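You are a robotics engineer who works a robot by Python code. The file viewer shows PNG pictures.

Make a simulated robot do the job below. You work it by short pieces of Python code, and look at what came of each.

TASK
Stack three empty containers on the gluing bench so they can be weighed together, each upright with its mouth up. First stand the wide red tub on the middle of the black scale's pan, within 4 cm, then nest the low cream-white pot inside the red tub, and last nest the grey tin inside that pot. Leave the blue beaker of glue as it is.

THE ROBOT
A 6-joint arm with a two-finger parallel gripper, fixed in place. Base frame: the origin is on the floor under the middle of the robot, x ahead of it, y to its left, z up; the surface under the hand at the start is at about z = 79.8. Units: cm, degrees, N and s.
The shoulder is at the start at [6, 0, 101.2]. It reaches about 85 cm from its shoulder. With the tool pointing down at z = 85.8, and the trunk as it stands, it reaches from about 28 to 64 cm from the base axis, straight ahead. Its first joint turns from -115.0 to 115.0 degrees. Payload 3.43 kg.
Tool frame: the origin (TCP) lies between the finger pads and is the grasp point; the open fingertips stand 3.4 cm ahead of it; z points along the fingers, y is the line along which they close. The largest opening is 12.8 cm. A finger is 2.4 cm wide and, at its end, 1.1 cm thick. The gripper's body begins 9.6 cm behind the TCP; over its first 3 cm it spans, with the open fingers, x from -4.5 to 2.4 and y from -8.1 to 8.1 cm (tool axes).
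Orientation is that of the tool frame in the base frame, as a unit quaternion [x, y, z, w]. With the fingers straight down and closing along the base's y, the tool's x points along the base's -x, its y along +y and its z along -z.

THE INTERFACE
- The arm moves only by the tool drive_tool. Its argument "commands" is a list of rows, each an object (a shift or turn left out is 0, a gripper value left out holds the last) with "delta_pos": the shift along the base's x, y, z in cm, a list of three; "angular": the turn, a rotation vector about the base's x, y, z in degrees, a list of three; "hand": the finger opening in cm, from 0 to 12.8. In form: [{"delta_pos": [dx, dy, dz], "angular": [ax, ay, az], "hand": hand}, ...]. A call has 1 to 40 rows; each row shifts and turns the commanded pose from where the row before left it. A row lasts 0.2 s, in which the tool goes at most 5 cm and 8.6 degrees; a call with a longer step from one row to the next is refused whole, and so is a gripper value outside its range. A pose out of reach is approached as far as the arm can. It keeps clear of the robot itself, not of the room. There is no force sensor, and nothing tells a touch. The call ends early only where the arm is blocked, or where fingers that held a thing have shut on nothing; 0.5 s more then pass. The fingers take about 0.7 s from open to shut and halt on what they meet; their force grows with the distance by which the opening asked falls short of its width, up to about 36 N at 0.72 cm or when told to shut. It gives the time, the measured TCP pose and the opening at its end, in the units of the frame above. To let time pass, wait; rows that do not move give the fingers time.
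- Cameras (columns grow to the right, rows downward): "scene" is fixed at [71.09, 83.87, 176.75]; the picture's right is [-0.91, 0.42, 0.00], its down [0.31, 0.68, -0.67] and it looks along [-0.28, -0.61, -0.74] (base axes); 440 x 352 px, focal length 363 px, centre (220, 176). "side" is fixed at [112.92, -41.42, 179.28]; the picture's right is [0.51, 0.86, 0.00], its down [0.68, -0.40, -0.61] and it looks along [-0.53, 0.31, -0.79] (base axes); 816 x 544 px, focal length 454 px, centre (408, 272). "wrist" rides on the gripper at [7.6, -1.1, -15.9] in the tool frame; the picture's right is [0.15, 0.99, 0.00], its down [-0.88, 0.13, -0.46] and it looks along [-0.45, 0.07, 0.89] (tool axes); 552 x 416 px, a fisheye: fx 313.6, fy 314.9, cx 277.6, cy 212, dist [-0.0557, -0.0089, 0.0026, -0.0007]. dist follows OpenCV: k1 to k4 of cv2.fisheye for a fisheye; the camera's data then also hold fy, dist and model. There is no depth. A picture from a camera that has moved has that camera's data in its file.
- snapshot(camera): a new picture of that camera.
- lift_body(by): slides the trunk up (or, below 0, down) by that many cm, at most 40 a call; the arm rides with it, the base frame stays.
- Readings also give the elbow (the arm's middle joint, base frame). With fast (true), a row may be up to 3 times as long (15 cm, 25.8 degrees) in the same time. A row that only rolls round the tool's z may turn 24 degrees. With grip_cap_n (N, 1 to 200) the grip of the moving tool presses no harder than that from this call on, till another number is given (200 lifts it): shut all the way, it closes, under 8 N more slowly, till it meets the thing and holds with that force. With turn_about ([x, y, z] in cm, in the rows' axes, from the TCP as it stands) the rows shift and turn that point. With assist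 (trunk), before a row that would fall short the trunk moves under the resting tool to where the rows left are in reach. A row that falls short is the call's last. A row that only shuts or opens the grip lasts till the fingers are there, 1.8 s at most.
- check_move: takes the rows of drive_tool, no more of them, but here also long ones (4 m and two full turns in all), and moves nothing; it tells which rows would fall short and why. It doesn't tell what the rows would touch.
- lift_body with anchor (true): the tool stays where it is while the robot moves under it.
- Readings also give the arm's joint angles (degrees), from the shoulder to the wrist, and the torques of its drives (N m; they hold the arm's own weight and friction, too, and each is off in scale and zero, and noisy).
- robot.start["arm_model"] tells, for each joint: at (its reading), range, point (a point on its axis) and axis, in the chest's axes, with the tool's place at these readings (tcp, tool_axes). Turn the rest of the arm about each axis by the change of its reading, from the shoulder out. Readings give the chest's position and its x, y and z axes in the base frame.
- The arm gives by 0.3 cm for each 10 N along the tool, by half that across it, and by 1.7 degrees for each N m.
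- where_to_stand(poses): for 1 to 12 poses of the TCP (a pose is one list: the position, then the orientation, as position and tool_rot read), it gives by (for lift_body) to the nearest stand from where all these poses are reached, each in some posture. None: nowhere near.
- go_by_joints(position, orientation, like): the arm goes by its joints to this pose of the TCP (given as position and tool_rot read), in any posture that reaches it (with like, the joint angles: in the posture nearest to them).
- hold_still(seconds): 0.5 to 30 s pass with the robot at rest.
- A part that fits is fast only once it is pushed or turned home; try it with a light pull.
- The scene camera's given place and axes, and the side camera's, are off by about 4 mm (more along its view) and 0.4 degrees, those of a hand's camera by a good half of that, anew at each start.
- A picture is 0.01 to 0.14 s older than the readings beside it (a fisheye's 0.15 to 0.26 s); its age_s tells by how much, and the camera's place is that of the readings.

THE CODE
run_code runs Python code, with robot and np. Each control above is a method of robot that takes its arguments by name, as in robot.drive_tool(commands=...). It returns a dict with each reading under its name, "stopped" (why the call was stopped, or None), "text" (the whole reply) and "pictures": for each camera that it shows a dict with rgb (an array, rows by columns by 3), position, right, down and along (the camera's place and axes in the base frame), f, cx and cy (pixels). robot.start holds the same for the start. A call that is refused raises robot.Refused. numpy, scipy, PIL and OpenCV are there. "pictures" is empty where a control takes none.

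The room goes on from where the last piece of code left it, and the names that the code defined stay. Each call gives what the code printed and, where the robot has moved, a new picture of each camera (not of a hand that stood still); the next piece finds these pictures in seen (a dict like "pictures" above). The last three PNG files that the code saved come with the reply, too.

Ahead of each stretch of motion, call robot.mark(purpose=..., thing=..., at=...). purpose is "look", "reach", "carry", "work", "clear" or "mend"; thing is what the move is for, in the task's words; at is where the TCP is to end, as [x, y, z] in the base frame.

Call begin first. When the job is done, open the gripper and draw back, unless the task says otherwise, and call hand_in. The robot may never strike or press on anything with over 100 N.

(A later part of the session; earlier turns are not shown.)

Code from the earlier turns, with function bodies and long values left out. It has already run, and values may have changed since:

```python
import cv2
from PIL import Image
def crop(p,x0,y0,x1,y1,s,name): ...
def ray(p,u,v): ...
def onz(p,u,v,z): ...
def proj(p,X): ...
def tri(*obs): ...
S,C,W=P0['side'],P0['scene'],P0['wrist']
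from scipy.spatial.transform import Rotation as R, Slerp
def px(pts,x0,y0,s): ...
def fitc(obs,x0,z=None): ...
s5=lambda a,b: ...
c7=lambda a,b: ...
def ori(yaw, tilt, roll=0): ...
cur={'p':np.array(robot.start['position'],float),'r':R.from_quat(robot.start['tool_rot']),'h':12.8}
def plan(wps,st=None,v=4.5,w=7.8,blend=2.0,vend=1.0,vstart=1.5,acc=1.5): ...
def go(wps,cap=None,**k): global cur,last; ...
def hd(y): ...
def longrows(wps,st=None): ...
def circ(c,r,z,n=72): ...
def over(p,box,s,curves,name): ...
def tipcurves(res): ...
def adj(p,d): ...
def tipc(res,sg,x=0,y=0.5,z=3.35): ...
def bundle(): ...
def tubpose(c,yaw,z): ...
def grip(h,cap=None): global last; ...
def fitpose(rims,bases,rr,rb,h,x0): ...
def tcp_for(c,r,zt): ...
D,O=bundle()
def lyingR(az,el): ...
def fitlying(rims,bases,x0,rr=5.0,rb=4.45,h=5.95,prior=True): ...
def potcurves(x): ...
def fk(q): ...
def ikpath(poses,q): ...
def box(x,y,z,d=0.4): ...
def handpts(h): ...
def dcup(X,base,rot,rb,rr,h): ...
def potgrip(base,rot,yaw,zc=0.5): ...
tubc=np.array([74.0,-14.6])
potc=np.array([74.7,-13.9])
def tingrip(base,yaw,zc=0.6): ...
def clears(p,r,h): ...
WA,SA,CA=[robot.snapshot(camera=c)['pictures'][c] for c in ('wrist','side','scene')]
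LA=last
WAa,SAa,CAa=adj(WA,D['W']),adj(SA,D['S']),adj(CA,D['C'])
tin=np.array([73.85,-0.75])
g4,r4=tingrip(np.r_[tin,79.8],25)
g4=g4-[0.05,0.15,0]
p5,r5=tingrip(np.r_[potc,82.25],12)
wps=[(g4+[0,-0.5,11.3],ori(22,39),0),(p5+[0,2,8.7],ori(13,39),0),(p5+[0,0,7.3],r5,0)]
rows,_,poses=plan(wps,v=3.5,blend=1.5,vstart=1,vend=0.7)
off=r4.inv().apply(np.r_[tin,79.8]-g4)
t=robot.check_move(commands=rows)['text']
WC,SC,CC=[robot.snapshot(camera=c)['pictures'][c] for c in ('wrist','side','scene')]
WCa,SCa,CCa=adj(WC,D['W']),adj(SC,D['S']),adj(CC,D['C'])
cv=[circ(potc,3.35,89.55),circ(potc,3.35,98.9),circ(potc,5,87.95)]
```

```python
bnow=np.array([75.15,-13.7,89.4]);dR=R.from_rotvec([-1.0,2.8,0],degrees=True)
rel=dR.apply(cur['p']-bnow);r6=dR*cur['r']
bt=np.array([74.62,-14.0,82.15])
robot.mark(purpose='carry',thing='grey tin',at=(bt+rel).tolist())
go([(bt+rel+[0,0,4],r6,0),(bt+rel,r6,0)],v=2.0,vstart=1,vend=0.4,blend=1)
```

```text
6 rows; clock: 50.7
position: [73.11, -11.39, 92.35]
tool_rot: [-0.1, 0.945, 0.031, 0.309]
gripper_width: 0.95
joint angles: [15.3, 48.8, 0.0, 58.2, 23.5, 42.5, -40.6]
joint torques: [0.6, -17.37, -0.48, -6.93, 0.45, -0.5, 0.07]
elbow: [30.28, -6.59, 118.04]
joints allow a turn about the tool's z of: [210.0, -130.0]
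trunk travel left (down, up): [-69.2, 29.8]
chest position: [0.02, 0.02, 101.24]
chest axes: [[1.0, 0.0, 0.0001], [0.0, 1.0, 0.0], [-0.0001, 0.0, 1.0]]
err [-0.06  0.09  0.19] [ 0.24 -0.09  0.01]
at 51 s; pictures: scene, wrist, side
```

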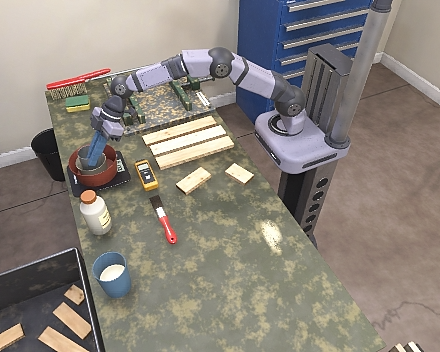

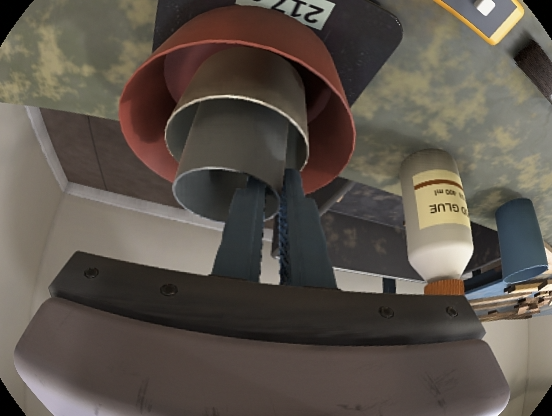

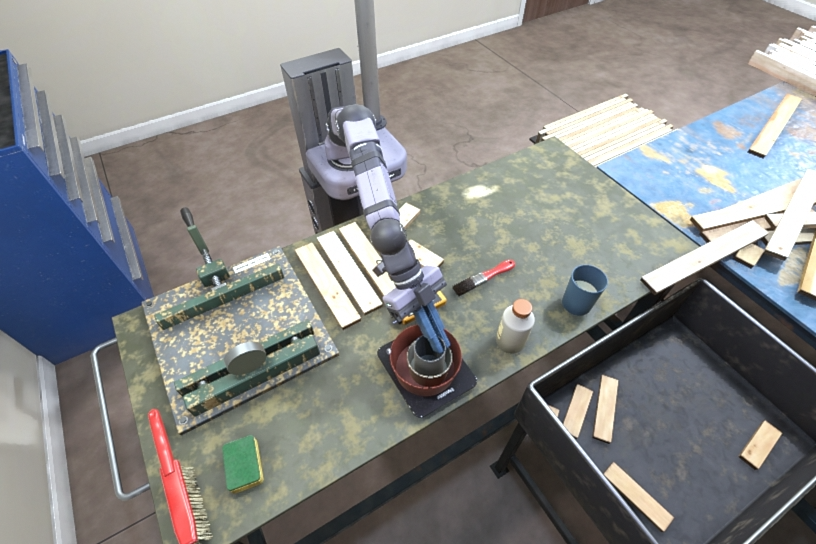

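```python
wps=[(cur['p']+[0,0,5]-1.8*hd(12),r6,3.0),(cur['p']+[0,0,11]-10*hd(12),r6,8.0)]
st=dict(cur);st['h']=3.0
rows,_,_=plan(wps,st=st,v=3.5,blend=1.0,vstart=1)
t=robot.check_move(commands=rows)['text'];print(t,[round(r['hand'],1) for r in rows])
if t.startswith('every'):
    robot.mark(purpose='clear',thing='grey tin',at=wps[-1][0].tolist())
    grip(3.0)
    go(wps,v=3.5,blend=1.0,vstart=1)
WD,SD,CD=[robot.snapshot(camera=c)['pictures'][c] for c in ('wrist','side','scene')]
WDa,SDa,CDa=adj(WD,D['W']),adj(SD,D['S']),adj(CD,D['C'])
cv=[circ(bt,3.35,91.6),circ(bt,5,87.95),circ(tubc,7.97,88.37)]
over(WDa,(110,0,380,220),4,cv,'a.png');over(SDa,(370,300,500,425),7,cv,'b.png')
d=np.abs(cv2.GaussianBlur(SD['rgb'],(3,3),0).astype(int)-cv2.GaussianBlur(S['rgb'],(3,3),0)).max(2)
Image.fromarray(np.clip(d*3,0,255).astype(np.uint8)).save('c.png')
```

```text
every row is in reach [3.0, 3.0, 3.6, 5.2, 6.6, 7.5, 8.0]
clock: 51.2
position: [73.15, -11.29, 92.29]
tool_rot: [-0.101, 0.946, 0.031, 0.307]
gripper_width: 2.95
joint angles: [15.3, 48.8, 0.0, 58.4, 23.5, 42.5, -40.7]
joint torques: [0.52, -17.95, -0.51, -7.49, 0.44, -0.5, 0.02]
elbow: [30.28, -6.59, 118.04]
joints allow a turn about the tool's z of: [210.0, -130.0]
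trunk travel left (down, up): [-69.2, 29.8]
chest position: [0.03, 0.02, 101.24]
chest axes: [[1.0, 0.0, 0.0], [0.0, 1.0, 0.0], [0.0, 0.0, 1.0]]
7 rows; clock: 53.0
position: [63.31, -13.48, 103.38]
tool_rot: [-0.099, 0.946, 0.032, 0.307]
gripper_width: 7.99
joint angles: [21.1, 24.8, 0.0, 77.3, 24.9, 49.3, -44.7]
joint torques: [0.42, -13.23, -0.23, -7.46, 0.43, -0.45, 0.05]
elbow: [20.54, -5.56, 126.67]
joints allow a turn about the tool's z of: [210.0, -120.0]
trunk travel left (down, up): [-69.2, 29.8]
chest position: [0.02, 0.02, 101.24]
chest axes: [[1.0, 0.0, 0.0001], [0.0, 1.0, 0.0], [-0.0001, 0.0, 1.0]]
err [-0.08  0.08  0.22] [ 0.35  0.17 -0.07]
at 53 s; pictures: scene, wrist, side, a.png, b.png, c.png
```

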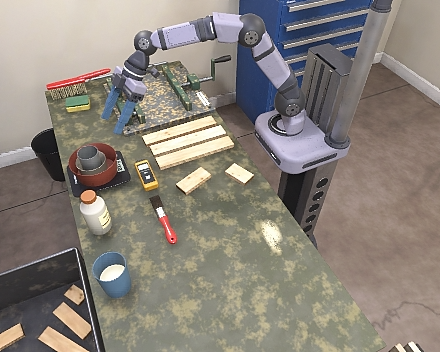

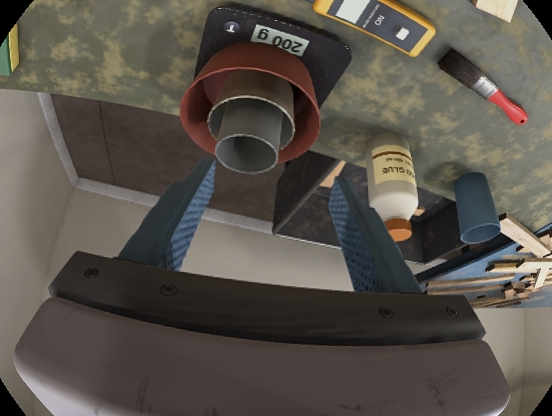

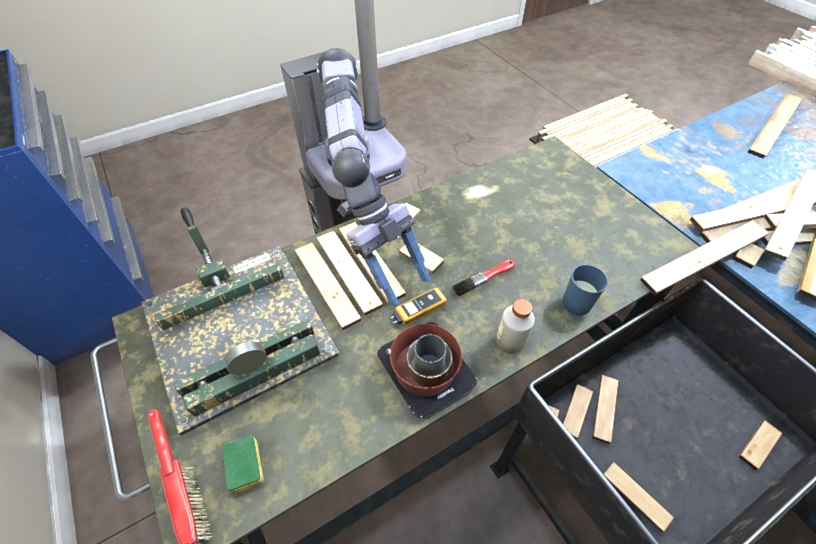

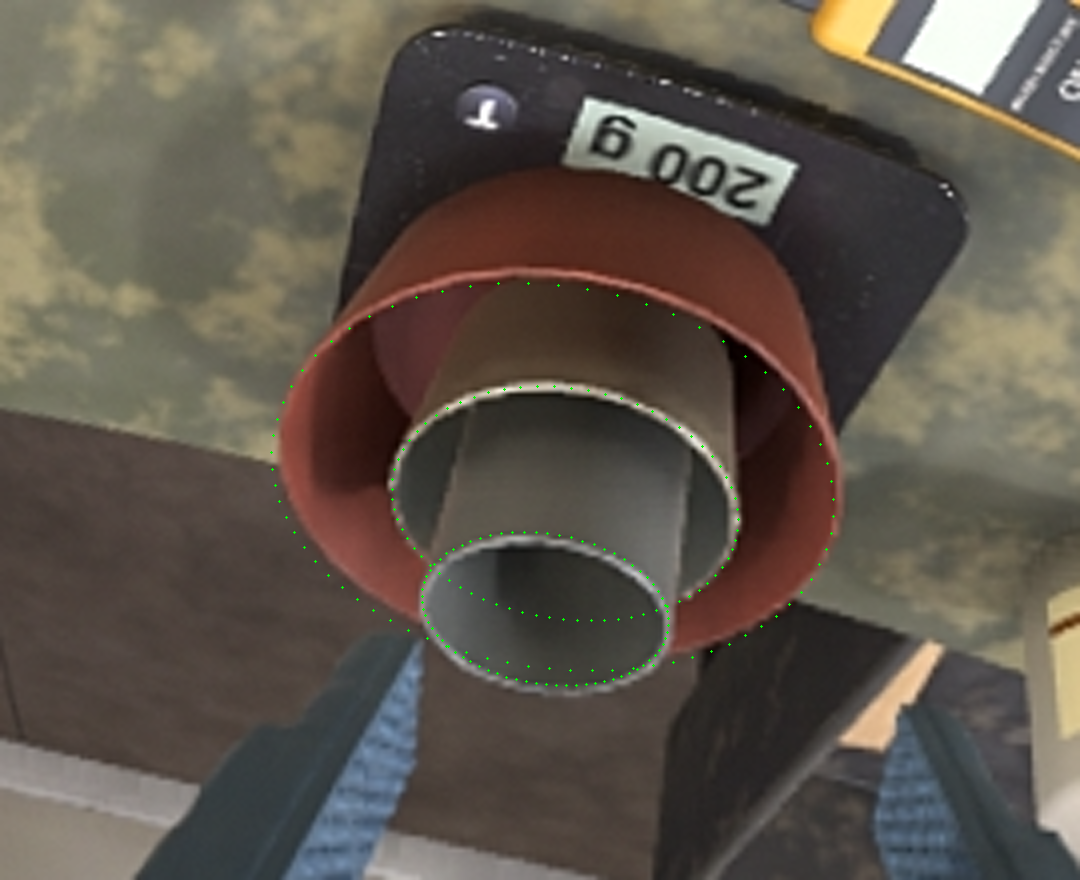

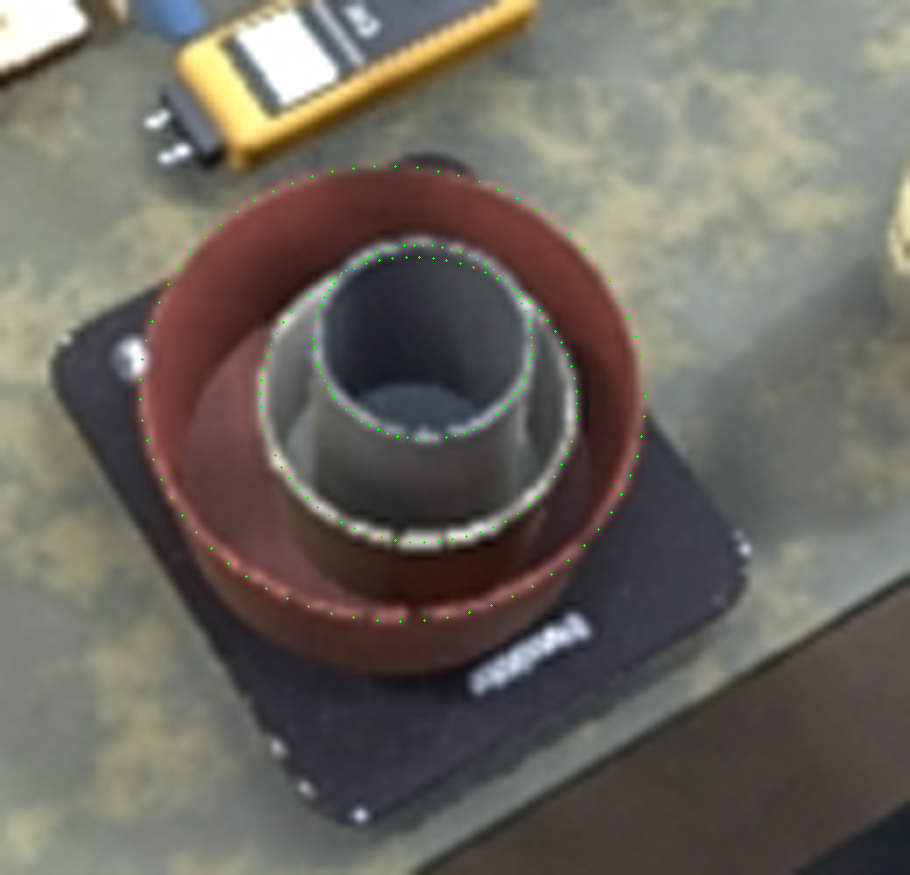

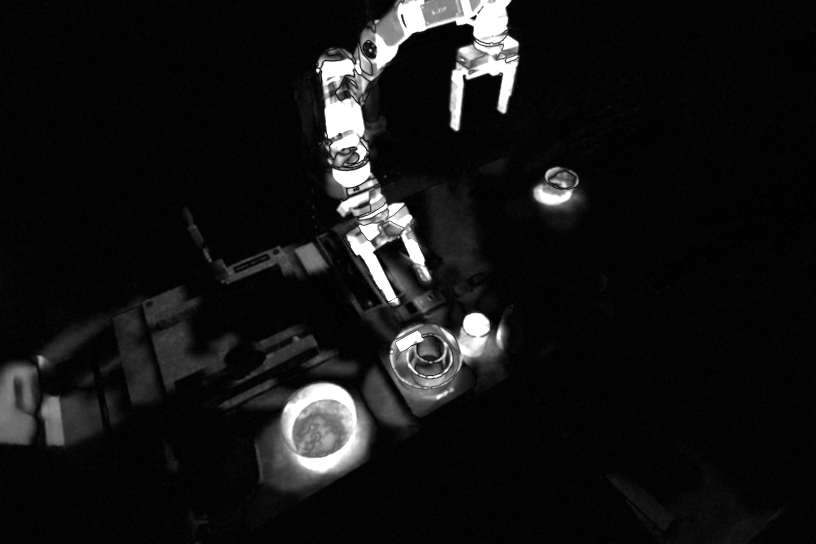

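Request:
hand_in()

```text
Handed in.
```

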